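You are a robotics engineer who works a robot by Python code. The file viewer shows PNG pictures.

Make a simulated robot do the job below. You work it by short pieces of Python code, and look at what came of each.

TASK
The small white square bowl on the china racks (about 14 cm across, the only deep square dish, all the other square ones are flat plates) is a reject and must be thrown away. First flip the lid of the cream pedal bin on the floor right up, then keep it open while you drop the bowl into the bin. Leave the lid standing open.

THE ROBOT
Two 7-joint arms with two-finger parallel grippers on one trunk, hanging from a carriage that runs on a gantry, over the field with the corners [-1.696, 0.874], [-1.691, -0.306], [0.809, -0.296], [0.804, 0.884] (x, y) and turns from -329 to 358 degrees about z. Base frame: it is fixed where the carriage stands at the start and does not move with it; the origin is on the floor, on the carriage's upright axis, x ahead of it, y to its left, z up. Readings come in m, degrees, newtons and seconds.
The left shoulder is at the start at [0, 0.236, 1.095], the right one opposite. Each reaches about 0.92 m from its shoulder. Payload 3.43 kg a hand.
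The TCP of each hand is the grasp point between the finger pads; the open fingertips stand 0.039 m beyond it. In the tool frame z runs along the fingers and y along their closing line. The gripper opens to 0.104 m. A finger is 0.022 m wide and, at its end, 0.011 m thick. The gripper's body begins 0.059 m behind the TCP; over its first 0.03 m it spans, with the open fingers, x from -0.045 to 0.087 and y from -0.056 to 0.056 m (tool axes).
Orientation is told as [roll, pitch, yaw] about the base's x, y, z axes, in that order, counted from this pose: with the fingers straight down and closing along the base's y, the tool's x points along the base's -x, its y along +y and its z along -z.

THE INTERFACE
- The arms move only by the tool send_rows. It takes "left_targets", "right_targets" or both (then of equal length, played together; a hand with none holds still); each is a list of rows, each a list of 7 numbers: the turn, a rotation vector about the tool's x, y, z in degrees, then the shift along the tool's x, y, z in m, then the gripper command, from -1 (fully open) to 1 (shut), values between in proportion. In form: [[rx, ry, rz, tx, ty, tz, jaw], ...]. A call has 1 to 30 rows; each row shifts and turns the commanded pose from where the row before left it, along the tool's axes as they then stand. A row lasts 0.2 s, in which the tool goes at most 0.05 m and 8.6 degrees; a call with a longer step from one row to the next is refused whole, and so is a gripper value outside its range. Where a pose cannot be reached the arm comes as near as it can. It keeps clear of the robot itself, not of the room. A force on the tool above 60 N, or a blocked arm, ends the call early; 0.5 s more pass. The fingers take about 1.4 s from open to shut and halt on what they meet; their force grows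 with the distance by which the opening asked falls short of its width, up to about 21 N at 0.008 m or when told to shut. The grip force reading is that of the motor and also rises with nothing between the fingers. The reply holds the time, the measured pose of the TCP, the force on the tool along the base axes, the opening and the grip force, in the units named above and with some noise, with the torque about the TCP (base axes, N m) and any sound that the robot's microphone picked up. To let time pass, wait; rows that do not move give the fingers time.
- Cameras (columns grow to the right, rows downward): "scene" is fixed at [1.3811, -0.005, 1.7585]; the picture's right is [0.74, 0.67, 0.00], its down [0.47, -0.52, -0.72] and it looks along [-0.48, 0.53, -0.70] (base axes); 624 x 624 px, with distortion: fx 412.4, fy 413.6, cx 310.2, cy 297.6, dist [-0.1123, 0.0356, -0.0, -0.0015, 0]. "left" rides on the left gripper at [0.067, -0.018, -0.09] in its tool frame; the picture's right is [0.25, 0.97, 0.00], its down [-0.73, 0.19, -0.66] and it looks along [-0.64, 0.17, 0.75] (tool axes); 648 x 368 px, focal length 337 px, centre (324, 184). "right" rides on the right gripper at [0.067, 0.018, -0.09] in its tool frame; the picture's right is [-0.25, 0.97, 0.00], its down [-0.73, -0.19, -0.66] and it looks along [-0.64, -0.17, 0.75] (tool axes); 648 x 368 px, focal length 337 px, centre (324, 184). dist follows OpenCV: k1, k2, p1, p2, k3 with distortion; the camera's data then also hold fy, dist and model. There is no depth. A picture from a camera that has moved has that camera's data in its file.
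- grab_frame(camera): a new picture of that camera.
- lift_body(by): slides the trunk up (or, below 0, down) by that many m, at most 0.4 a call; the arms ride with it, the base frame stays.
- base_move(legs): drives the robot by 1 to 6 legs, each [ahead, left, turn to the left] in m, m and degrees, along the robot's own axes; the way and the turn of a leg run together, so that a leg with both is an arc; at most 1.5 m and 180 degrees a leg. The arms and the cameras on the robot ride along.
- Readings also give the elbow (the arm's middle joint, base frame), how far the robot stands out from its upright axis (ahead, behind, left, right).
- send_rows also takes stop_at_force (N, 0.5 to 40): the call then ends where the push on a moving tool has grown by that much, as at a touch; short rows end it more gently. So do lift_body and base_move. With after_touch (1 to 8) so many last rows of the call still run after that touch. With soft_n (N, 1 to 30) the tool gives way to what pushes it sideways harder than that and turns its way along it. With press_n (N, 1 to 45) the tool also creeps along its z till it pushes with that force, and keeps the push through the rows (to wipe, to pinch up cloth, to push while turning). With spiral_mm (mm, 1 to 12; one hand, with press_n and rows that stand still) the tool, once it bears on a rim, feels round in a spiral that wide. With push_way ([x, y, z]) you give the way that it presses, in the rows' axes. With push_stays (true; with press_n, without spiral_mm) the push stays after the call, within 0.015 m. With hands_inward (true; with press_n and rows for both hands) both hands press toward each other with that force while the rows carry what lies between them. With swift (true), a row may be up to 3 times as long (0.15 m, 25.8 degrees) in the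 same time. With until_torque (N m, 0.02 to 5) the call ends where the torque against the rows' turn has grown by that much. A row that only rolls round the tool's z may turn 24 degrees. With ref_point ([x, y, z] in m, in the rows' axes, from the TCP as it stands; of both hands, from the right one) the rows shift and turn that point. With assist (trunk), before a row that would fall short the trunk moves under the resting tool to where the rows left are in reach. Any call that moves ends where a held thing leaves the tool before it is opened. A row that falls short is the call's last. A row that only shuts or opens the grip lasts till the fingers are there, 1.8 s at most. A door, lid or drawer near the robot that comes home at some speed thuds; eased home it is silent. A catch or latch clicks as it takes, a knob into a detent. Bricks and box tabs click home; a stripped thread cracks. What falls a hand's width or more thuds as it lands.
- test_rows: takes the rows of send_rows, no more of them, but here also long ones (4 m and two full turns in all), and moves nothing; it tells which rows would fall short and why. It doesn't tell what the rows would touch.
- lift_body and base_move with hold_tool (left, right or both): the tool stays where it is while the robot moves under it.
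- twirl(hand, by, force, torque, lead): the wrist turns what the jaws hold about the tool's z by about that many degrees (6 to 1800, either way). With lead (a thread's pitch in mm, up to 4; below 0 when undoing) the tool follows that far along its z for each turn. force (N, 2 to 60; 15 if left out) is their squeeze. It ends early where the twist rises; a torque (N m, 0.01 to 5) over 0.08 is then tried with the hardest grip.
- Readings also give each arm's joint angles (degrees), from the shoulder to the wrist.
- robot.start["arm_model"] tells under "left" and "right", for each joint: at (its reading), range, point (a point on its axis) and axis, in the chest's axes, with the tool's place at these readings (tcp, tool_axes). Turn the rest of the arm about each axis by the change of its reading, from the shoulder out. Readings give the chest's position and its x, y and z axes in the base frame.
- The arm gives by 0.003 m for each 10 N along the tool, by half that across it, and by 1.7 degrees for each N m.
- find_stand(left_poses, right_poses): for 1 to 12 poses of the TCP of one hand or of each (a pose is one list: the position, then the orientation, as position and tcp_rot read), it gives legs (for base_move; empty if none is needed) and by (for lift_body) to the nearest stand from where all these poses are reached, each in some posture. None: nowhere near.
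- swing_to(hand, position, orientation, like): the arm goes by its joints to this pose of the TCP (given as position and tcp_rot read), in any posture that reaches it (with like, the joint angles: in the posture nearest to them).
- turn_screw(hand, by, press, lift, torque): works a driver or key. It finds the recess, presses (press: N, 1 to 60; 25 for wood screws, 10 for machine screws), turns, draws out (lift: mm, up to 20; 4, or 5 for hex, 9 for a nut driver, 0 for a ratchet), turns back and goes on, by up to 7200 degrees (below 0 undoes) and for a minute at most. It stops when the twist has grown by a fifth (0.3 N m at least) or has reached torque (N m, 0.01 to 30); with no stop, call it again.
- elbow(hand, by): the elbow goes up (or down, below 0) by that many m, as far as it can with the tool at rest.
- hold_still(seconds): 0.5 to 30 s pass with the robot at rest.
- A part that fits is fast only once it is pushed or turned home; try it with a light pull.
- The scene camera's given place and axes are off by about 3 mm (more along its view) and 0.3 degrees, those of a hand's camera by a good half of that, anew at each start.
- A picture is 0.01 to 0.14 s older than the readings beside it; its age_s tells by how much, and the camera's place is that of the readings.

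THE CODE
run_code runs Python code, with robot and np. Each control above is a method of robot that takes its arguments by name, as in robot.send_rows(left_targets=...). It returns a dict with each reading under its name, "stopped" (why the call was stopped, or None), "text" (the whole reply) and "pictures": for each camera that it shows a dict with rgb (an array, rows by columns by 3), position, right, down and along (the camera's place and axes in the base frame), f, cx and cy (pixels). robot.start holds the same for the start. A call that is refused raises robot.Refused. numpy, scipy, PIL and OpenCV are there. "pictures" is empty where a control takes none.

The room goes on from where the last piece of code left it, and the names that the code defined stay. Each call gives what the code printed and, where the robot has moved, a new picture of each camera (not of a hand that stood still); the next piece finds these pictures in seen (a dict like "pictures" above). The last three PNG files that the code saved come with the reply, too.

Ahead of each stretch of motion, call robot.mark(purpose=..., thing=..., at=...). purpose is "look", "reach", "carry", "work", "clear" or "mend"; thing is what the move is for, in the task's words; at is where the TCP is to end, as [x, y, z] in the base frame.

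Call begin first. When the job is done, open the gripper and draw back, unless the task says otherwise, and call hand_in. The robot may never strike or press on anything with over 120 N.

Request:
begin()

```text
The code runs in /workdir/runs/start0.
time: 0.0
left_position: [0.2986, 0.4277, 0.824]
left_tcp_rot: [-0.1, -0.1, 0.0]
left_contact_force: [-0.5, 0.3, -0.2]
left_ft_torque: [-0.02, -0.01, -0.01]
left_gripper_width: 0.1039
left_finger_force: 0.1
left_joint angles: [32.7, -54.3, 95.1, 75.9, 69.6, -159.0, 37.0]
left_elbow: [0.0005, 0.2366, 0.9022]
right_position: [0.3989, 0.0512, 0.7441]
right_tcp_rot: [0.0, 0.0, 0.0]
right_contact_force: [0.6, 0.6, -0.2]
right_ft_torque: [0.0, -0.05, -0.01]
right_gripper_width: 0.1041
right_finger_force: 0.1
right_joint angles: [-35.7, -12.4, 69.7, 50.2, 51.9, -137.2, 87.6]
right_elbow: [0.0996, -0.1664, 0.8795]
trunk travel left (down, up): [-0.108, 0.532]
robot x, y, heading: [0.0004, 0.0026, -0.2]
stands out: [0.453, 0.201, 0.494, 0.341]
chest position: [-0.0002, 0.0008, 1.0945]
chest axes: [[1.0, 0.0, 0.0], [0.0, 1.0, 0.0], [0.0, 0.0, 1.0]]
at 0 s; pictures: scene, right, left
```

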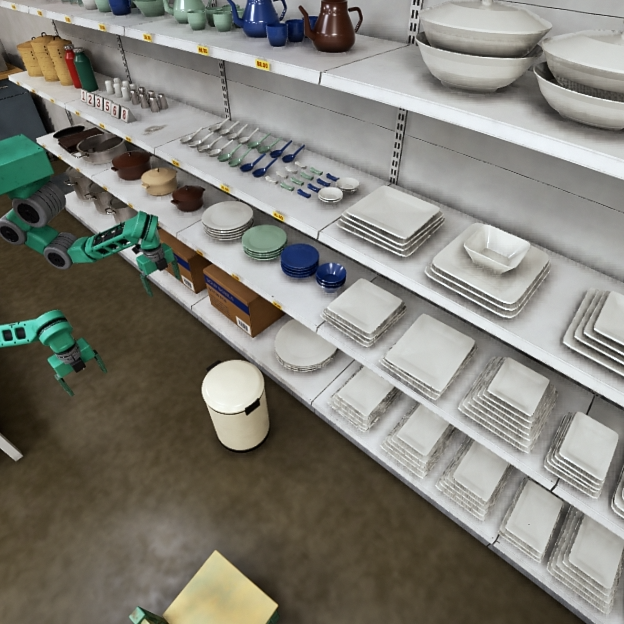

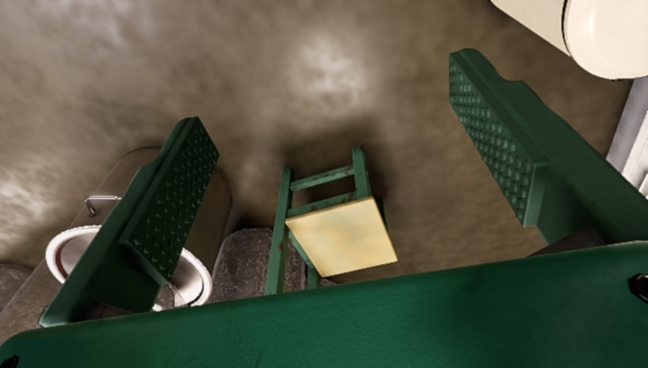

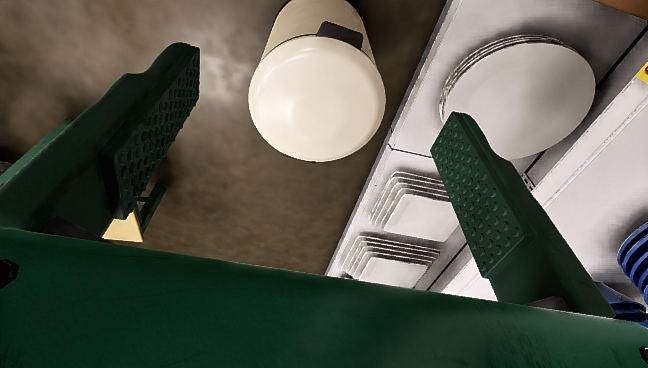

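```python
from PIL import Image
import cv2
S=robot.start
print(S.keys())
for k,p in S['pictures'].items():
    print(k,{a:b for a,b in p.items() if a!='rgb'})
print(S['arm_model'])
def crop(p,box,sc,name):
    im=Image.fromarray(p['rgb']).crop(box)
    im=im.resize((im.width*sc,im.height*sc),Image.BICUBIC); im.save(name)
P=S['pictures']
crop(P['scene'],(180,340,300,470),7,'a.png')
crop(P['scene'],(410,200,570,330),6,'b.png')
crop(P['left'],(230,0,410,180),5,'c.png')
```

```text
dict_keys(['stopped', 'text', 'time', 'left_position', 'left_tcp_rot', 'left_contact_force', 'left_ft_torque', 'left_gripper_width', 'left_finger_force', 'left_joint angles', 'left_elbow', 'right_position', 'right_tcp_rot', 'right_contact_force', 'right_ft_torque', 'right_gripper_width', 'right_finger_force', 'right_joint angles', 'right_elbow', 'trunk travel left (down, up)', 'robot x, y, heading', 'stands out', 'chest position', 'chest axes', 'pictures', 'arm_model'])
scene {'position': array([ 1.3811, -0.005 ,  1.7585]), 'right': array([0.7418, 0.6706, 0.    ]), 'down': array([ 0.4671, -0.5167, -0.7175]), 'along': array([-0.4812,  0.5323, -0.6965]), 'f': 412.4, 'cx': 310.2, 'cy': 297.6, 'fy': 413.6, 'dist': array([-0.1123,  0.0356, -0.    , -0.0015,  0.    ]), 'model': 'radial', 'age_s': 0.109}
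right {'position': array([0.3323, 0.0695, 0.833 ]), 'right': array([ 2.529e-01,  9.675e-01, -7.000e-04]), 'down': array([ 0.7286, -0.1899,  0.658 ]), 'along': array([ 0.6366, -0.1669, -0.7529]), 'f': 336.6, 'cx': 324.0, 'cy': 184.0, 'age_s': 0.033}
left {'position': array([0.2309, 0.4102, 0.9134]), 'right': array([-2.535e-01,  9.673e-01,  4.000e-04]), 'down': array([0.7307, 0.1912, 0.6554]), 'along': array([ 0.634 ,  0.1664, -0.7553]), 'f': 336.6, 'cx': 324.0, 'cy': 184.0, 'age_s': 0.042}
{'left': {'at': [32.65, -54.33, 95.11, 75.95, 69.63, -158.96, 36.98], 'range': [[-107.0, 107.0], [-66.0, 124.0], [-26.0, 95.0], [2.0, 147.0], [-164.0, 164.0], [-164.0, 164.0], [-172.0, 172.0]], 'point': [[0.0, 0.2359, 0.1028], [0.0, 0.2359, 0.0], [-0.1106, 0.165, -0.0943], [0.0023, 0.2374, -0.1922], [0.1071, 0.3045, -0.1715], [0.2997, 0.4279, -0.0563], [0.2997, 0.4279, -0.1263]], 'axis': [[0.0, 0.0, 1.0], [0.5395, -0.842, 0.0], [0.5395, -0.842, 0.0], [0.5395, -0.842, 0.0], [-0.752, -0.4819, -0.4498], [-0.521, -0.6918, 0.5], [-0.0001, -0.0001, 1.0]], 'slides': [False, False, False, False, False, False, False], 'tcp': [0.2997, 0.428, -0.2708], 'tool_axes': [[-1.0, 0.0, -0.0001], [0.0, 1.0, 0.0001], [0.0001, 0.0001, -1.0]]}, 'right': {'at': [-35.72, -12.45, 69.7, 50.23, 51.89, -137.2, 87.6], 'range': [[-107.0, 107.0], [-66.0, 124.0], [-26.0, 95.0], [2.0, 147.0], [-164.0, 164.0], [-164.0, 164.0], [-172.0, 172.0]], 'point': [[0.0, -0.2359, 0.1028], [0.0, -0.2359, 0.0], [-0.0283, -0.2563, -0.1579], [0.0986, -0.165, -0.2138], [0.2011, -0.0913, -0.2134], [0.3994, 0.0513, -0.1364], [0.3994, 0.0513, -0.2064]], 'axis': [[0.0, 0.0, -1.0], [0.5838, -0.8119, 0.0], [0.5838, -0.8119, 0.0], [0.5838, -0.8119, 0.0], [0.7744, 0.5569, 0.3004], [0.8655, -0.0358, -0.4996], [0.0007, -0.0002, -1.0]], 'slides':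 [False, False, False, False, False, False, False], 'tcp': [0.3995, 0.0512, -0.3509], 'tool_axes': [[-1.0, -0.0006, -0.0007], [-0.0006, 1.0, -0.0002], [0.0007, -0.0002, -1.0]]}}
at 0 s; pictures: a.png, b.png, c.png
```

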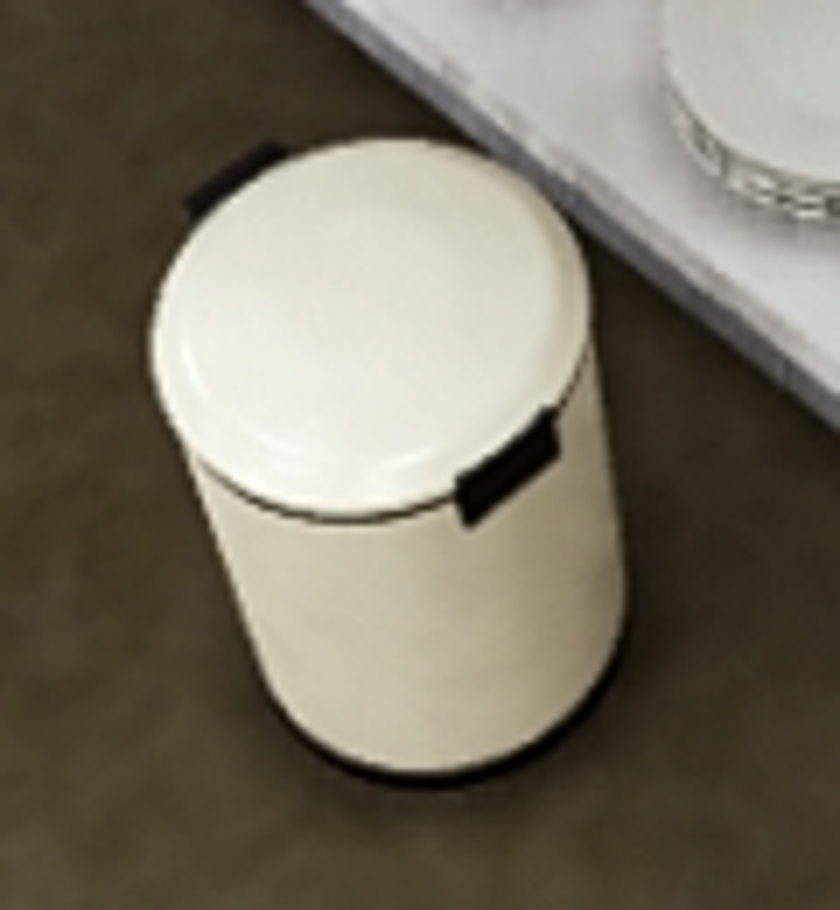

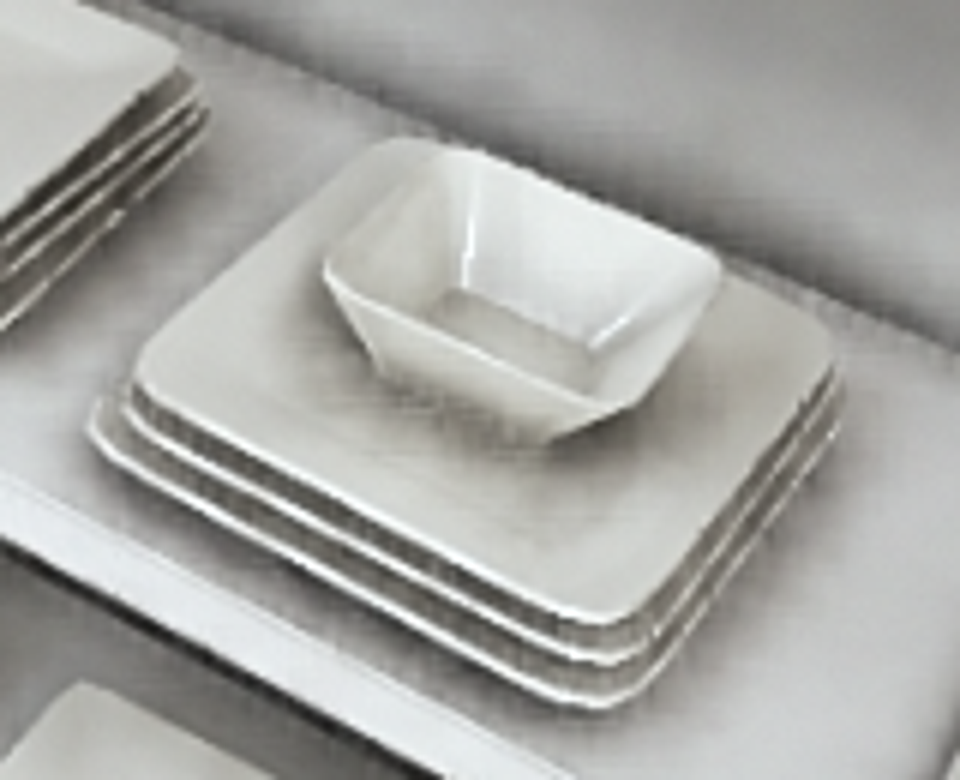

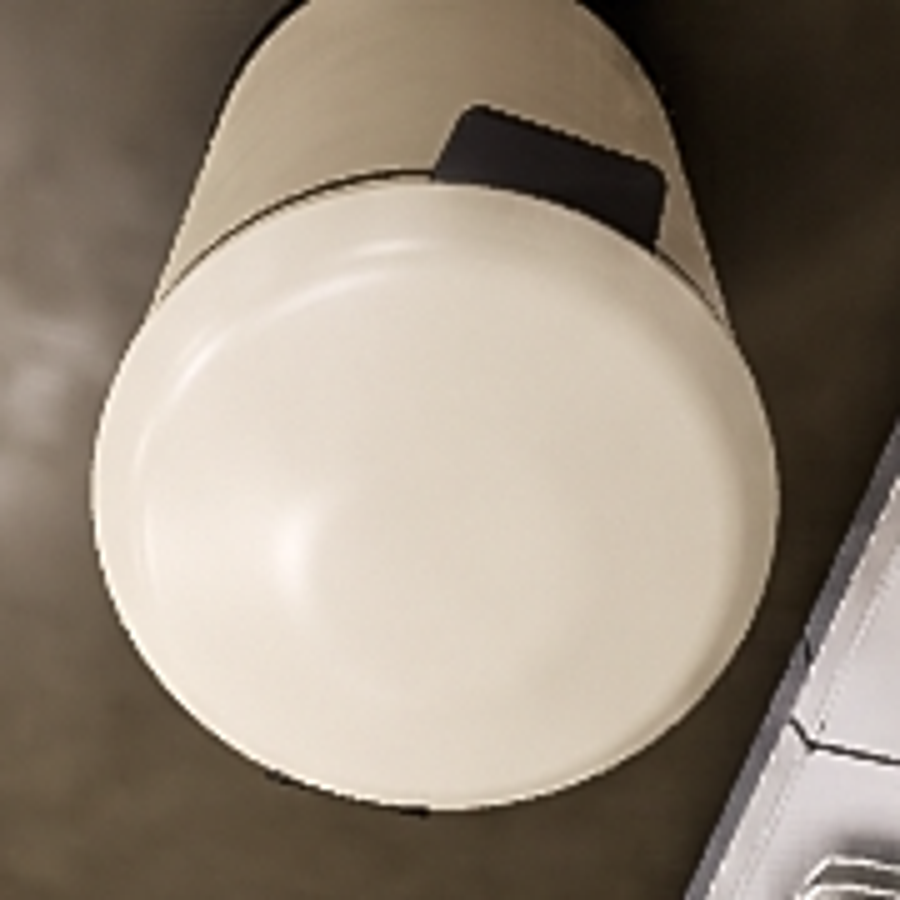

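```python
from scipy.spatial.transform import Rotation as Rot
from scipy.optimize import least_squares
np.set_printoptions(precision=4,suppress=True)
def ray(p,u,v):
    if 'dist' in p:
        K=np.array([[p['f'],0,p['cx']],[0,p['fy'],p['cy']],[0,0,1]])
        x,y=cv2.undistortPointsIter(np.array([[[u,v]]],float),K,np.array(p['dist']),None,None,(3,100,1e-9))[0,0]
    else:
        x,y=(u-p['cx'])/p['f'],(v-p['cy'])/p['f']
    d=p['right']*x+p['down']*y+p['along']
    return np.array(p['position']),d/np.linalg.norm(d)
def proj(p,X):
    X=np.atleast_2d(X)-p['position']
    x=X@p['right']/(X@p['along']); y=X@p['down']/(X@p['along'])
    if 'dist' in p:
        k1,k2,p1,p2,k3=p['dist']; r2=x*x+y*y; g=1+k1*r2+k2*r2**2+k3*r2**3
        x,y=x*g+2*p1*x*y+p2*(r2+2*x*x), y*g+p1*(r2+2*y*y)+2*p2*x*y
    return np.stack([x*p['f']+p['cx'],y*p.get('fy',p['f'])+p['cy']],1)
def hit(p,u,v,z,ax=2):
    o,d=ray(p,u,v); return o+d*(z-o[ax])/d[ax]
def tri(*obs):
    A=np.zeros((3,3));b=np.zeros(3);rs=[]
    for p,u,v in obs:
        o,d=ray(p,u,v);M=np.eye(3)-np.outer(d,d);A+=M;b+=M@o;rs.append((o,M))
    X=np.linalg.solve(A,b); return X,[round(float(np.linalg.norm(M@(X-o))),4) for o,M in rs]
sc,L,R_=P['scene'],P['left'],P['right']
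a=lambda x,y:(180+x/7-.5,340+y/7-.5)
c=lambda x,y:(230+x/5-.5,y/5-.5)
print('tab -y',tri((sc,*a(186,200)),(L,*c(470,100))))
print('tab +y',tri((sc,*a(272,140)),(L,*c(670,170))))
print('hinge -y',tri((sc,*a(457,482)),(L,*c(265,775))))
print('hinge +y',tri((sc,*a(555,408)),(L,*c(430,815))))
for q in [(420,788),(300,740),(625,640),(560,740)]: print(hit(sc,*a(*q),0))
Image.fromarray(sc['rgb']).resize((1560,1560),Image.BICUBIC).save('a.png')
Image.fromarray(L['rgb']).resize((1296,736),Image.BICUBIC).save('b.png')
Image.fromarray(R_['rgb']).resize((1296,736),Image.BICUBIC).save('c.png')
```

```text
tab -y (array([0.375 , 0.453 , 0.3615]), [0.0064, 0.0064])
tab +y (array([0.3785, 0.5178, 0.3607]), [0.0051, 0.0051])
hinge -y (array([0.6391, 0.4359, 0.3642]), [0.0054, 0.0054])
hinge +y (array([0.6436, 0.5053, 0.3619]), [0.0053, 0.0053])
[0.5959 0.392  0.    ]
[0.5139 0.3608 0.    ]
[0.6177 0.5535 0.    ]
[0.6378 0.4756 0.    ]
at 0 s; pictures: a.png, b.png, c.png
```

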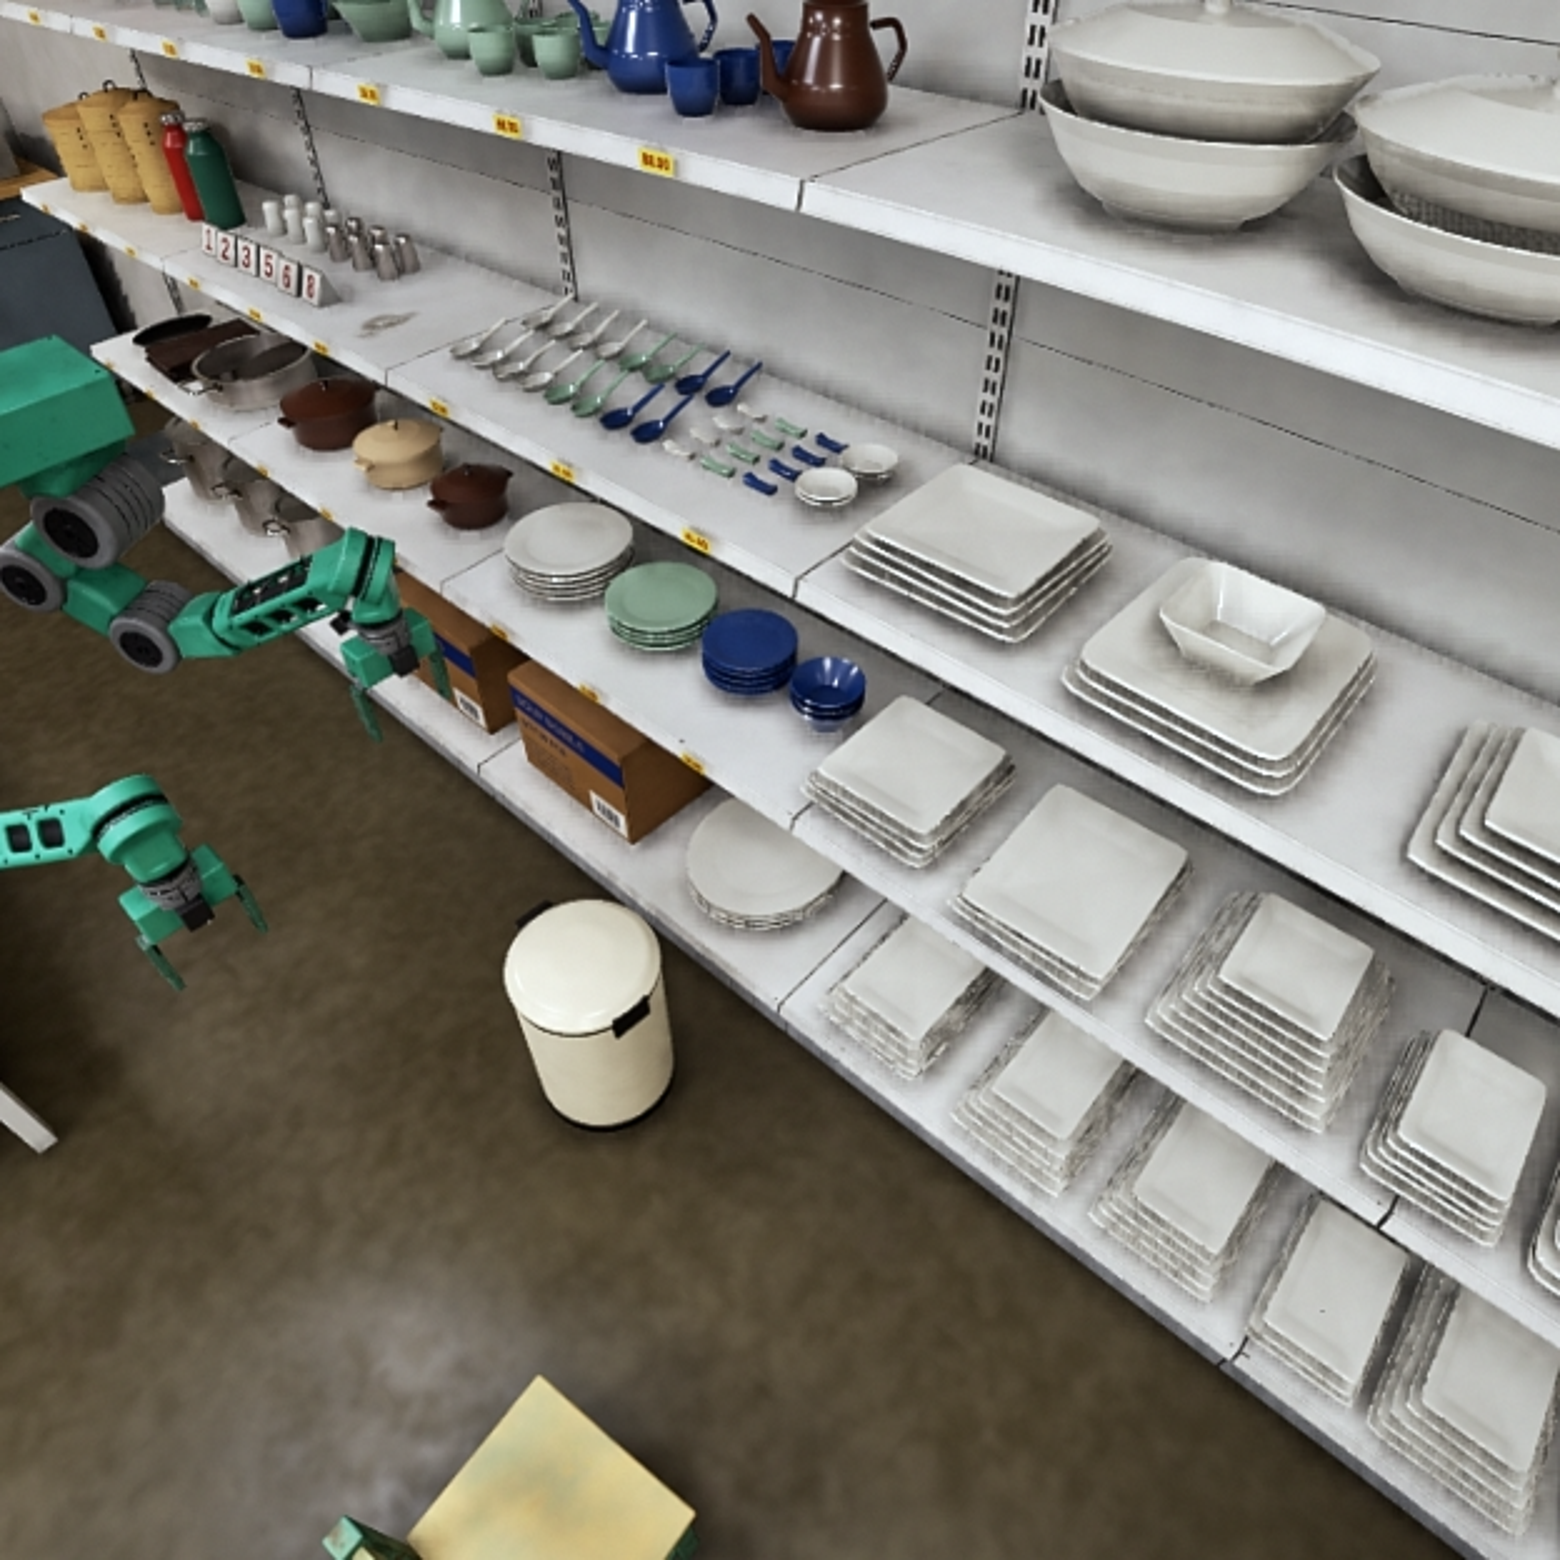

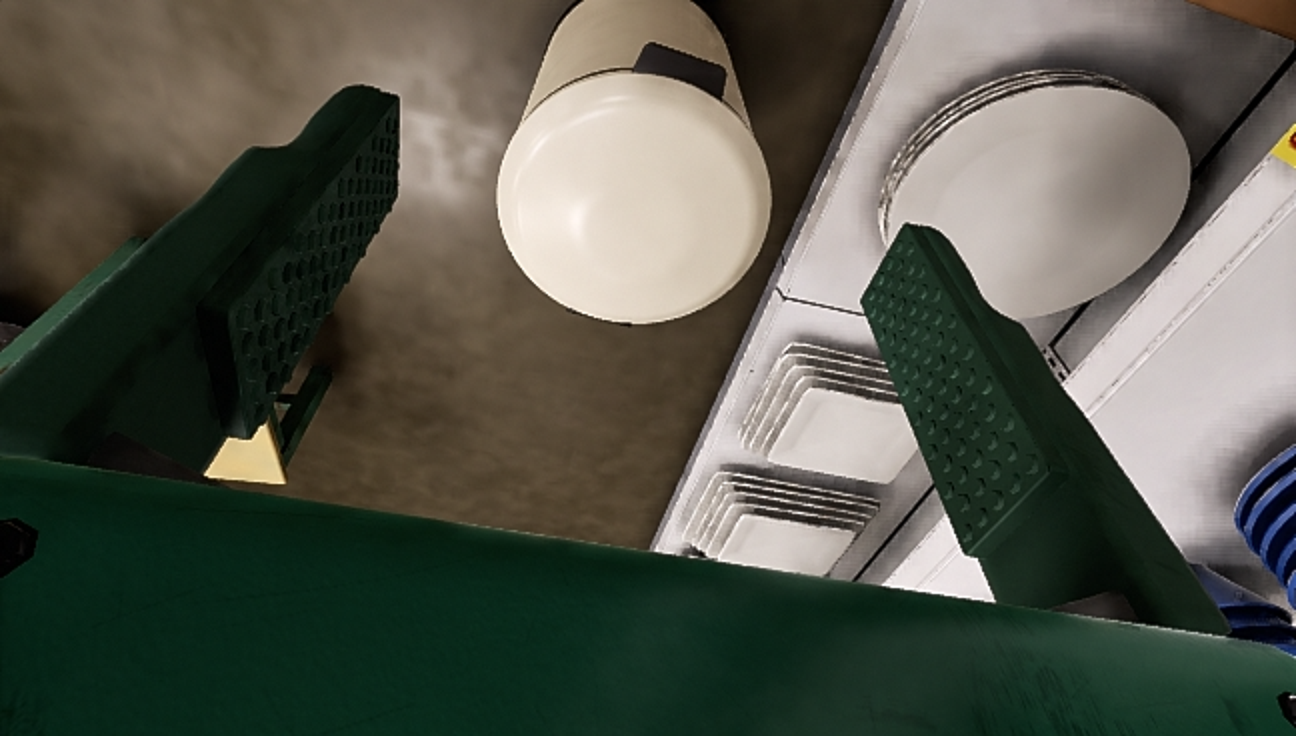

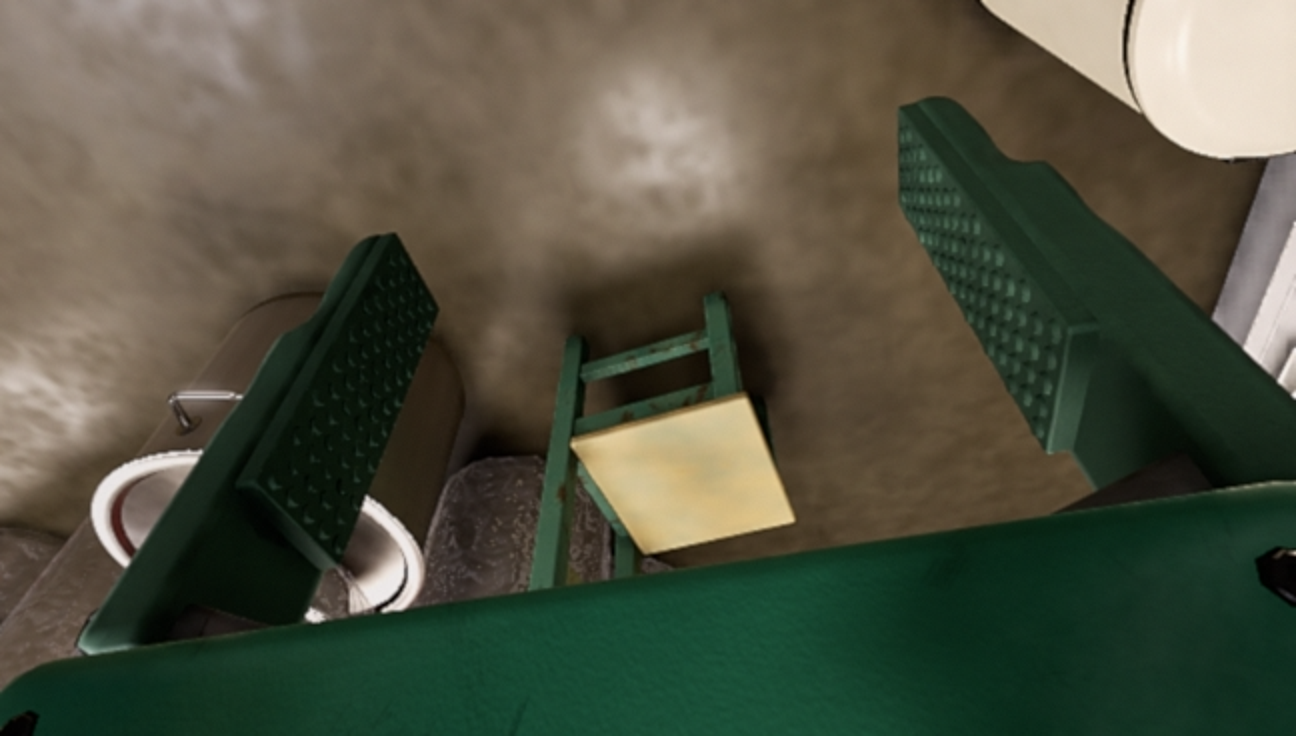

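```python
s=lambda x,y:(x/2.5-.5,y/2.5-.5)
h=lambda x,y:(x/2-.5,y/2-.5)
X,e=tri((sc,*s(780,1008)),(L,*h(783,296)));print('seam',X,e)
xs=X[0]
for n,q in dict(s0=(780,1008),s1f=(792,822),s1fb=(792,836),s1b=(945,690),s2f=(797,582),s2fb=(795,600),s2b=(975,462),s3f=(802,181),s3fb=(799,211),s3b=(1022,113),up1=(985,455),up2=(1030,105)).items():
    print(n,hit(sc,*s(*q),xs,0))
print('chair',tri((sc,*s(540,1376)),(R_,*h(747,393))),tri((sc,*s(695,1515)),(R_,*h(795,521))),tri((sc,*s(408,1536)),(R_,*h(572,441))))
# check on fingertips
for hand in('left','right'):
    p=np.array(S[hand+'_position'])
    print(hand,(proj(sc,[p+[0,.057,-.039],p+[0,-.057,-.039]])+.5)*2.5)
```

```text
seam [0.7142 0.7379 0.1234] [0.004, 0.004]
s0 [0.7142 0.7417 0.1245]
s1f [0.7142 0.7665 0.6104]
s1fb [0.7142 0.767  0.5783]
s1b [0.7142 1.1562 0.6179]
s2f [0.7142 0.769  1.0394]
s2fb [0.7142 0.7658 1.0146]
s2b [0.7142 1.1486 1.0471]
s3f [0.7142 0.768  1.4902]
s3fb [0.7142 0.7643 1.4642]
s3b [0.7142 1.1506 1.4933]
up1 [0.7142 1.1739 1.0481]
up2 [0.7142 1.1663 1.4996]
chair (array([0.9049, 0.0466, 0.236 ]), [0.004, 0.004]) (array([1.1714, 0.0738, 0.2407]), [0.0042, 0.0042]) (array([ 0.9284, -0.1841,  0.24  ]), [0.0051, 0.0051])
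left [[444.9241 703.0749]
 [376.6355 744.3231]]
right [[260.4238 934.3318]
 [177.3961 990.192 ]]
at 0 s; pictures: none, as the robot has not moved
```

```python
b=lambda x,y:(410+x/6-.5,200+y/6-.5)
for z in (1.13,1.15,1.17,1.19):
    C=np.array([hit(sc,*b(*q),z) for q in [(315,275),(455,138),(735,258),(628,420)]])
    print(z,C.mean(0),np.linalg.norm(C-np.roll(C,1,0),axis=1));print(C)
for z in (1.06,):
    print([hit(sc,*b(*q),z) for q in [(75,432),(605,728),(855,410)]])
for z in (1.08,1.09,1.10):
    print([hit(sc,*b(*q),z) for q in [(120,378),(615,640),(850,345),(395,120)]])
    print('bowl base',[hit(sc,*b(*q),z) for q in [(380,372),(545,445),(462,288),(592,350)]])
# lid circle
ptsL=[c(*q) for q in [(93,490),(110,400),(160,305),(270,218),(400,181),(540,195),(650,250),(730,335),(778,490),(750,630),(650,752),(460,811),(250,762),(130,630)]]
ptsS=[a(*q) for q in [(150,345),(180,432),(250,492),(340,513),(440,495),(570,375),(591,285),(560,200),(490,153),(400,137),(300,158),(185,245)]]
for z in (0.35,0.36,0.37,0.38):
  for p,pts in((L,ptsL),(sc,ptsS)):
    Q=np.array([hit(p,*q,z)[:2] for q in pts])
    r=least_squares(lambda v:np.linalg.norm(Q-v[:2],axis=1)-v[2],[.5,.47,.12]);print(z,r.x,np.abs(r.fun).max())
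  print('  tab',[hit(L,*c(*q),z) for q in [(470,100),(670,170),(432,180),(655,250)]])
```

```text
1.13 [1.1766 0.9515 1.13  ] [0.1416 0.1435 0.1347 0.1435]
[[1.1074 0.8795 1.13  ]
 [1.1077 1.023  1.13  ]
 [1.2423 1.0235 1.13  ]
 [1.249  0.8801 1.13  ]]
1.15 [1.1831 0.9211 1.15  ] [0.1371 0.1389 0.1304 0.1389]
[[1.1161 0.8514 1.15  ]
 [1.1164 0.9903 1.15  ]
 [1.2467 0.9907 1.15  ]
 [1.2532 0.852  1.15  ]]
1.17 [1.1896 0.8906 1.17  ] [0.1326 0.1344 0.1261 0.1344]
[[1.1248 0.8232 1.17  ]
 [1.1251 0.9576 1.17  ]
 [1.2512 0.958  1.17  ]
 [1.2574 0.8238 1.17  ]]
1.19 [1.1961 0.8602 1.19  ] [0.1281 0.1298 0.1218 0.1298]
[[1.1335 0.7951 1.19  ]
 [1.1338 0.9249 1.19  ]
 [1.2556 0.9253 1.19  ]
 [1.2616 0.7956 1.19  ]]
[array([1.0507, 0.7987, 1.06  ]), array([1.3019, 0.7876, 1.06  ]), array([1.3126, 1.0607, 1.06  ])]
[array([1.056 , 0.8209, 1.08  ]), array([1.2881, 0.8139, 1.08  ]), array([1.297 , 1.0766, 1.08  ]), array([1.056 , 1.0983, 1.08  ])]
bowl base [array([1.1405, 0.9046, 1.08  ]), array([1.2173, 0.9085, 1.08  ]), array([1.1418, 0.989 , 1.08  ]), array([1.2066, 0.9872, 1.08  ])]
[array([1.0608, 0.8087, 1.09  ]), array([1.2894, 0.8018, 1.09  ]), array([1.2982, 1.0607, 1.09  ]), array([1.0608, 1.0821, 1.09  ])]
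bowl base [array([1.1441, 0.8912, 1.09  ]), array([1.2197, 0.895 , 1.09  ]), array([1.1453, 0.9743, 1.09  ]), array([1.2092, 0.9725, 1.09  ])]
[array([1.0656, 0.7966, 1.1   ]), array([1.2908, 0.7898, 1.1   ]), array([1.2995, 1.0447, 1.1   ]), array([1.0656, 1.0658, 1.1   ])]
bowl base [array([1.1476, 0.8778, 1.1   ]), array([1.2221, 0.8815, 1.1   ]), array([1.1488, 0.9597, 1.1   ]), array([1.2118, 0.9579, 1.1   ])]
0.35 [0.5252 0.4744 0.1266] 0.001702563255289835
0.35 [0.5133 0.4865 0.1283] 0.0036075285840218435
  tab [array([0.3761, 0.4477, 0.35  ]), array([0.3801, 0.5147, 0.35  ]), array([0.4023, 0.4419, 0.35  ]), array([0.4051, 0.5182, 0.35  ])]
0.36 [0.52   0.4732 0.1243] 0.0016723438117469958
0.36 [0.5194 0.483  0.1273] 0.0035819160097303737
  tab [array([0.3736, 0.447 , 0.36  ]), array([0.3774, 0.5128, 0.36  ]), array([0.3992, 0.4413, 0.36  ]), array([0.402 , 0.5162, 0.36  ])]
0.37 [0.5148 0.4721 0.1221] 0.001642124369155909
0.37 [0.5256 0.4795 0.1264] 0.003556303419944548
  tab [array([0.371 , 0.4463, 0.37  ]), array([0.3748, 0.511 , 0.37  ]), array([0.3962, 0.4408, 0.37  ]), array([0.3989, 0.5143, 0.37  ])]
0.38 [0.5095 0.4709 0.1198] 0.0016119056385583835
0.38 [0.5317 0.476  0.1255] 0.0035306908095848882
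  tab [array([0.3684, 0.4457, 0.38  ]), array([0.3721, 0.5091, 0.38  ]), array([0.3932, 0.4402, 0.38  ]), array([0.3958, 0.5124, 0.38  ])]
at 0 s; pictures: none, as the robot has not moved
```

```python
R0=np.diag([-1.,1,-1])
def rpy2R(r): return Rot.from_euler('xyz',r,degrees=True).as_matrix()@R0
def R2rpy(R): return Rot.from_matrix(R@R0.T).as_euler('xyz',degrees=True)
AM=S['arm_model']
def fk(hand,q,full=False):
    m=AM[hand];R=np.eye(3);t=np.zeros(3);pts=[]
    for i in range(7):
        ax=np.array(m['axis'][i]);ax=ax/np.linalg.norm(ax);p=np.array(m['point'][i])
        pts.append(R@p+t)
        Ri=Rot.from_rotvec(ax*np.radians(q[i]-m['at'][i])).as_matrix()
        t=t+R@(p-Ri@p);R=R@Ri
    T=R@np.array(m['tcp'])+t; RR=R@np.array(m['tool_axes']).T
    return (T,RR,pts) if full else (T,RR)
def ik(hand,p,R,q0,base=(0,0,0),zc=1.0945):
    B=Rot.from_euler('z',base[2],degrees=True).as_matrix()
    pl=B.T@(np.array(p)-[base[0],base[1],zc]);Rl=B.T@R
    rg=np.array(AM[hand]['range']);q0=np.clip(q0,rg[:,0]+.1,rg[:,1]-.1)
    def f(q):
        T,RR=fk(hand,q);return np.r_[(T-pl)*100,Rot.from_matrix(RR.T@Rl).as_rotvec()*20,(q-q0)*.002]
    r=least_squares(f,q0,bounds=(rg[:,0],rg[:,1]))
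    return r.x,np.linalg.norm(r.fun[:3])/100,np.degrees(np.linalg.norm(r.fun[3:6])/20)
yaw=np.radians(-3);u=np.array([np.cos(yaw),np.sin(yaw),0]);v=np.array([-np.sin(yaw),np.cos(yaw),0]);Z=np.array([0,0,1.])
H=np.array([0.645,0.467,0.358])
def lidpose(th,rad=0.294,sg=1):
    Q=Rot.from_rotvec(v*np.radians(th)).as_matrix()
    y=sg*Z;z=u;x=np.cross(y,z)
    return H+Q@(-u*rad),Q@np.stack([x,y,z],1)
for sg in(1,-1):
    ps=[lidpose(0,.33,sg)]+[lidpose(t,sg=sg) for t in (0,20,40,60,80,100,110)]
    print(sg,R2rpy(ps[0][1]),robot.find_stand(left_poses=[list(p)+list(R2rpy(R)) for p,R in ps]))
    for base in [(0.18,0.05,0),(0.2,0.1,10)]:
        q=np.array(S['left_joint angles'])
        for p,R in ps:
            q,e,ea=ik('left',p,R,q,base,0.99);print(base,q.round(0),round(e,3),round(ea,1))
```

```text
1 [ 90.   0. -93.] {'stopped': None, 'text': 'legs: [[0.225, 0.225, 0.0]]\nby: -0.1', 'legs': [[0.225, 0.225, 0.0]], 'by': -0.1, 'pictures': {}}
(0.18, 0.05, 0) [ 107.   -1.  -13.   60.  124. -136. -172.] 0.017 5.3
(0.18, 0.05, 0) [ 104.   -4.  -13.   64.  124. -131. -172.] 0.021 6.3
(0.18, 0.05, 0) [  93.  -29.   -5.  104.  104. -108. -166.] 0.0 0.0
(0.18, 0.05, 0) [  69.  -38.    3.  127.   76.  -93. -139.] 0.0 0.0
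(0.18, 0.05, 0) [  43.  -28.   16.  126.   57. -112.  -94.] 0.0 0.0
(0.18, 0.05, 0) [  26.   -9.   34.   96.   64. -146.  -58.] 0.0 0.0
(0.18, 0.05, 0) [  18.   20.   35.   53.   68. -161.  -41.] 0.0 0.0
(0.18, 0.05, 0) [  15.   49.   12.   33.   56. -151.  -47.] 0.0 0.0
(0.2, 0.1, 10) [ 102.   -9.  -13.   66.  124. -139. -172.] 0.017 4.2
(0.2, 0.1, 10) [  92.  -11.  -13.   70.  124. -130. -172.] 0.026 8.0
(0.2, 0.1, 10) [  77.  -36.   -6.  109.  102.  -99. -171.] 0.0 0.0
(0.2, 0.1, 10) [  48.  -44.    2.  131.   69.  -80. -138.] 0.0 0.0
(0.2, 0.1, 10) [  23.  -31.   18.  127.   51. -107.  -89.] 0.0 0.0
(0.2, 0.1, 10) [   9.  -10.   36.   94.   61. -144.  -54.] 0.0 0.0
(0.2, 0.1, 10) [   3.   22.   35.   50.   66. -159.  -37.] 0.0 0.0
(0.2, 0.1, 10) [   1.   55.    8.   29.   53. -146.  -46.] 0.0 0.0
-1 [-90.   0.  87.] {'stopped': None, 'text': 'legs: [[0.225, 0.225, 0.0]]\nby: -0.1', 'legs': [[0.225, 0.225, 0.0]], 'by': -0.1, 'pictures': {}}
(0.18, 0.05, 0) [ 107.  -13.   24.   26.  119. -129.   -9.] 0.012 1.4
(0.18, 0.05, 0) [ 102.  -17.   25.   29.  121. -122.  -11.] 0.0 0.0
(0.18, 0.05, 0) [  93.  -53.   44.   74.  103. -105.    7.] 0.0 0.0
(0.18, 0.05, 0) [ 69. -66.  50. 100.  75. -87.  33.] 0.0 0.0
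(0.18, 0.05, 0) [ 43. -60.  65.  98.  51. -98.  75.] 0.0 0.0
(0.18, 0.05, 0) [  26.  -33.   78.   65.   49. -126.  107.] 0.0 0.0
(0.18, 0.05, 0) [  18.   14.   60.   27.   52. -143.  124.] 0.0 0.0
(0.18, 0.05, 0) [  15.   47.   28.   15.   47. -139.  124.] 0.0 0.0
(0.2, 0.1, 10) [ 100.  -25.   32.   29.  118. -129.  -10.] 0.0 0.0
(0.2, 0.1, 10) [  88.  -27.   31.   31.  121. -118.  -15.] 0.0 0.0
(0.2, 0.1, 10) [ 77. -63.  48.  75. 102. -96.   1.] 0.0 0.0
(0.2, 0.1, 10) [ 48. -66.  39. 111.  69. -75.  36.] 0.0 0.0
(0.2, 0.1, 10) [ 23. -57.  57. 104.  46. -95.  84.] 0.0 0.0
(0.2, 0.1, 10) [   9.  -29.   72.   69.   50. -128.  115.] 0.0 0.0
(0.2, 0.1, 10) [   3.   17.   55.   29.   54. -144.  131.] 0.0 0.0
(0.2, 0.1, 10) [   1.   54.   19.   16.   48. -138.  128.] 0.0 0.0
at 0 s; pictures: scene
```

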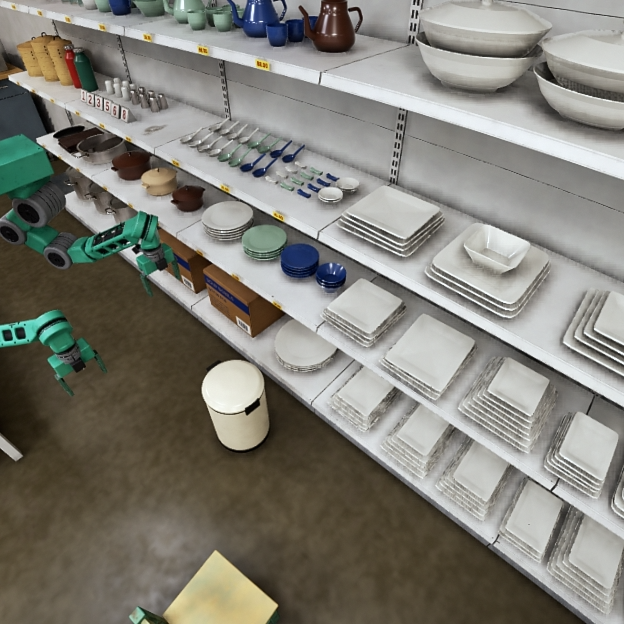

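```python
from scipy.spatial.transform import Slerp
ST={'r':S}
def show(r,full=False):
    ST['r']=r
    if full: print(r['text']);return
    print('t',r['time'],'stopped',r['stopped'],'p',r['left_position'],'rot',r['left_tcp_rot'],'F',r['left_contact_force'],'T',r['left_ft_torque'],'w',r['left_gripper_width'],r['left_finger_force'],'q',r['left_joint angles'],[ (k,r[k]) for k in r if 'sound' in k or 'hear' in k])
def cur():
    r=ST['r'];return np.array(r['left_position']),rpy2R(r['left_tcp_rot'])
def rows_from(poses,jaw,start=None):
    p,R=start or cur();rows=[]
    jw=np.broadcast_to(jaw,(len(poses),))
    for (p2,R2),j in zip(poses,jw):
        rows.append([*map(float,np.degrees(Rot.from_matrix(R.T@R2).as_rotvec())),*map(float,R.T@(p2-p)),float(j)]);p,R=p2,R2
    return rows
def ease(n):
    w=np.minimum(np.minimum(np.arange(1,n+1),np.arange(n,0,-1))/2.5,1);return np.cumsum(w)/w.sum()
def path(p1,R1,ctrl=(),start=None,dv=.04,da=7.):
    p0,R0_=start or cur();cp=[p0,*map(np.array,ctrl),np.array(p1)]
    sl=Slerp([0,1],Rot.from_matrix([R0_,R1]))
    def bez(t):
        q=cp
        while len(q)>1:q=[q[i]*(1-t)+q[i+1]*t for i in range(len(q)-1)]
        return q[0]
    for n in range(1,200):
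        ps=[(bez(t),sl(min(t,1)).as_matrix()) for t in ease(n)]
        rw=np.array(rows_from(ps,0,(p0,R0_)))
        if np.linalg.norm(rw[:,:3],axis=1).max()<=da and np.linalg.norm(rw[:,3:6],axis=1).max()<=dv:return ps
def jaw(w): return 1-2*w/0.104
pre,Rpre=lidpose(0,.34,-1);print(pre)
robot.mark(purpose='reach',thing='lid of the cream pedal bin',at=[float(x) for x in lidpose(0,.294,-1)[0]])
show(robot.base_move(legs=[[0.13,0.07,0]]),True)
show(robot.lift_body(by=-0.1),True)
ps=path(pre,Rpre,ctrl=[(0.30,0.485,0.50)])
print(len(ps),robot.test_rows(left_targets=rows_from(ps,jaw(.05)))['text'])
```

```text
[0.3055 0.4848 0.358 ]
time: 2.0
left_position: [0.4281, 0.4981, 0.8239]
left_tcp_rot: [-0.1, -0.1, 0.0]
left_contact_force: [-0.4, 0.1, -0.3]
left_ft_torque: [-0.03, -0.04, 0.01]
left_gripper_width: 0.1039
left_finger_force: 0.1
left_joint angles: [32.7, -54.3, 95.1, 75.9, 69.6, -159.0, 37.0]
left_elbow: [0.1311, 0.3078, 0.9037]
right_position: [0.5272, 0.1207, 0.744]
right_tcp_rot: [0.0, 0.0, 0.0]
right_contact_force: [0.5, 0.8, 0.7]
right_ft_torque: [0.01, -0.03, 0.04]
right_gripper_width: 0.1041
right_finger_force: 0.1
right_joint angles: [-35.7, -12.4, 69.7, 50.2, 51.9, -137.2, 87.6]
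right_elbow: [0.2274, -0.0919, 0.8809]
trunk travel left (down, up): [-0.108, 0.532]
robot x, y, heading: [0.128, 0.0697, -0.2]
stands out: [0.452, 0.201, 0.494, 0.341]
chest position: [0.1288, 0.0707, 1.0952]
chest axes: [[1.0, 0.0, -0.0004], [0.0, 1.0, -0.0003], [0.0004, 0.0003, 1.0]]
time: 3.7
left_position: [0.429, 0.4974, 0.7249]
left_tcp_rot: [-0.1, -0.1, 0.0]
left_contact_force: [-0.5, -0.7, 1.5]
left_ft_torque: [-0.02, 0.02, 0.01]
left_gripper_width: 0.1039
left_finger_force: 0.1
left_joint angles: [32.7, -53.9, 94.2, 76.5, 69.5, -158.9, 36.9]
left_elbow: [0.1317, 0.3079, 0.8052]
right_position: [0.528, 0.1218, 0.6437]
right_tcp_rot: [0.0, -0.1, 0.1]
right_contact_force: [0.2, 0.2, 0.1]
right_ft_torque: [-0.01, 0.0, 0.01]
right_gripper_width: 0.1041
right_finger_force: 0.1
right_joint angles: [-35.7, -12.3, 68.7, 51.0, 51.9, -137.2, 87.6]
right_elbow: [0.2273, -0.0953, 0.781]
trunk travel left (down, up): [-0.008, 0.632]
robot x, y, heading: [0.1282, 0.0698, -0.2]
stands out: [0.453, 0.2, 0.494, 0.34]
chest position: [0.1291, 0.0702, 0.9965]
chest axes: [[1.0, 0.0, 0.0001], [0.0, 1.0, 0.0], [-0.0001, 0.0, 1.0]]
19 every row is in reach
at 4 s; pictures: scene, right, left
```

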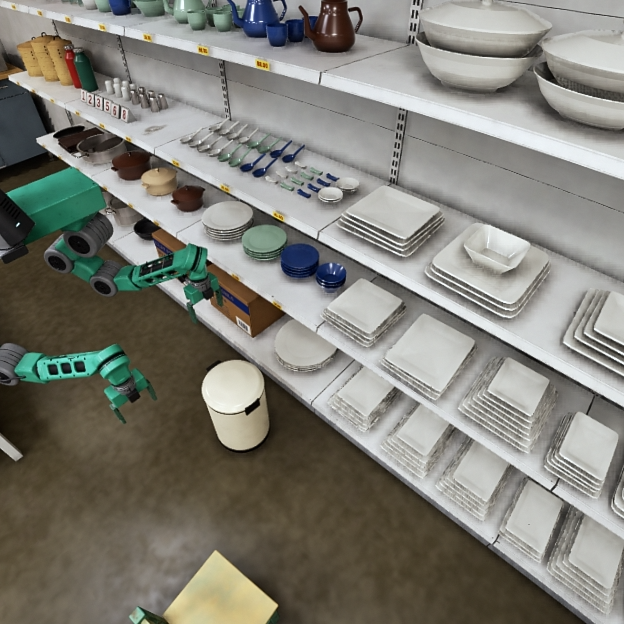

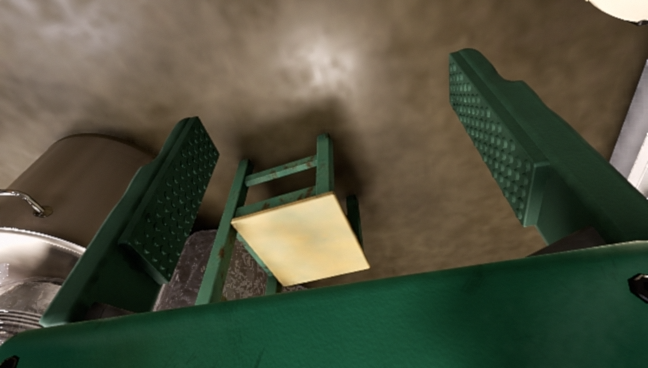

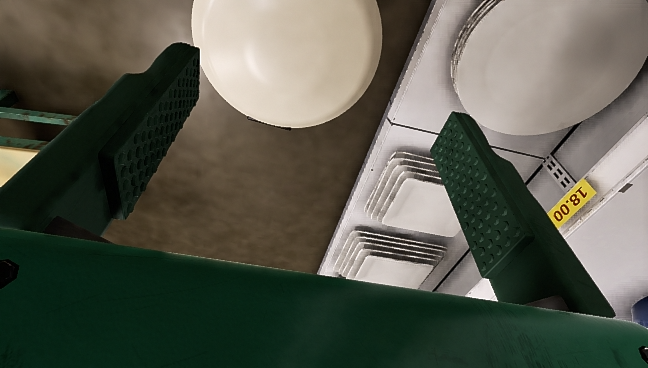

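```python
L1=seen['left']
r=robot.send_rows(left_targets=rows_from(ps,jaw(.05)));show(r,True)
L2=robot.grab_frame(camera='left')['pictures']['left']
Image.fromarray(L2['rgb']).resize((1296,736),Image.BICUBIC).save('b.png')
crop(L1,(220,90,330,150),8,'a.png')
```

```text
time: 8.2
left_position: [0.3043, 0.4858, 0.3574]
left_tcp_rot: [-89.9, -0.1, 86.9]
left_contact_force: [-0.8, -0.1, -0.5]
left_ft_torque: [-0.01, -0.01, -0.01]
left_gripper_width: 0.0501
left_finger_force: 0.1
left_joint angles: [101.7, -18.7, 23.4, 32.2, 120.3, -122.4, -11.9]
left_elbow: [0.1297, 0.3041, 0.6798]
right_position: [0.5281, 0.1216, 0.6435]
right_tcp_rot: [0.0, 0.0, 0.0]
right_contact_force: [0.4, -0.3, 0.6]
right_ft_torque: [-0.02, -0.01, -0.01]
right_gripper_width: 0.1041
right_finger_force: 0.0
right_joint angles: [-35.7, -12.3, 69.4, 50.7, 52.4, -138.0, 88.2]
right_elbow: [0.2289, -0.0951, 0.7775]
left joints allow a turn about the tool's z of: [160.0, -190.0]
trunk travel left (down, up): [-0.008, 0.632]
robot x, y, heading: [0.1282, 0.0698, -0.2]
stands out: [0.453, 0.117, 0.486, 0.34]
chest position: [0.1295, 0.071, 0.9931]
chest axes: [[1.0, 0.0, 0.0], [0.0, 1.0, -0.0001], [0.0, 0.0001, 1.0]]
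at 8 s; pictures: scene, left, b.png, a.png
```

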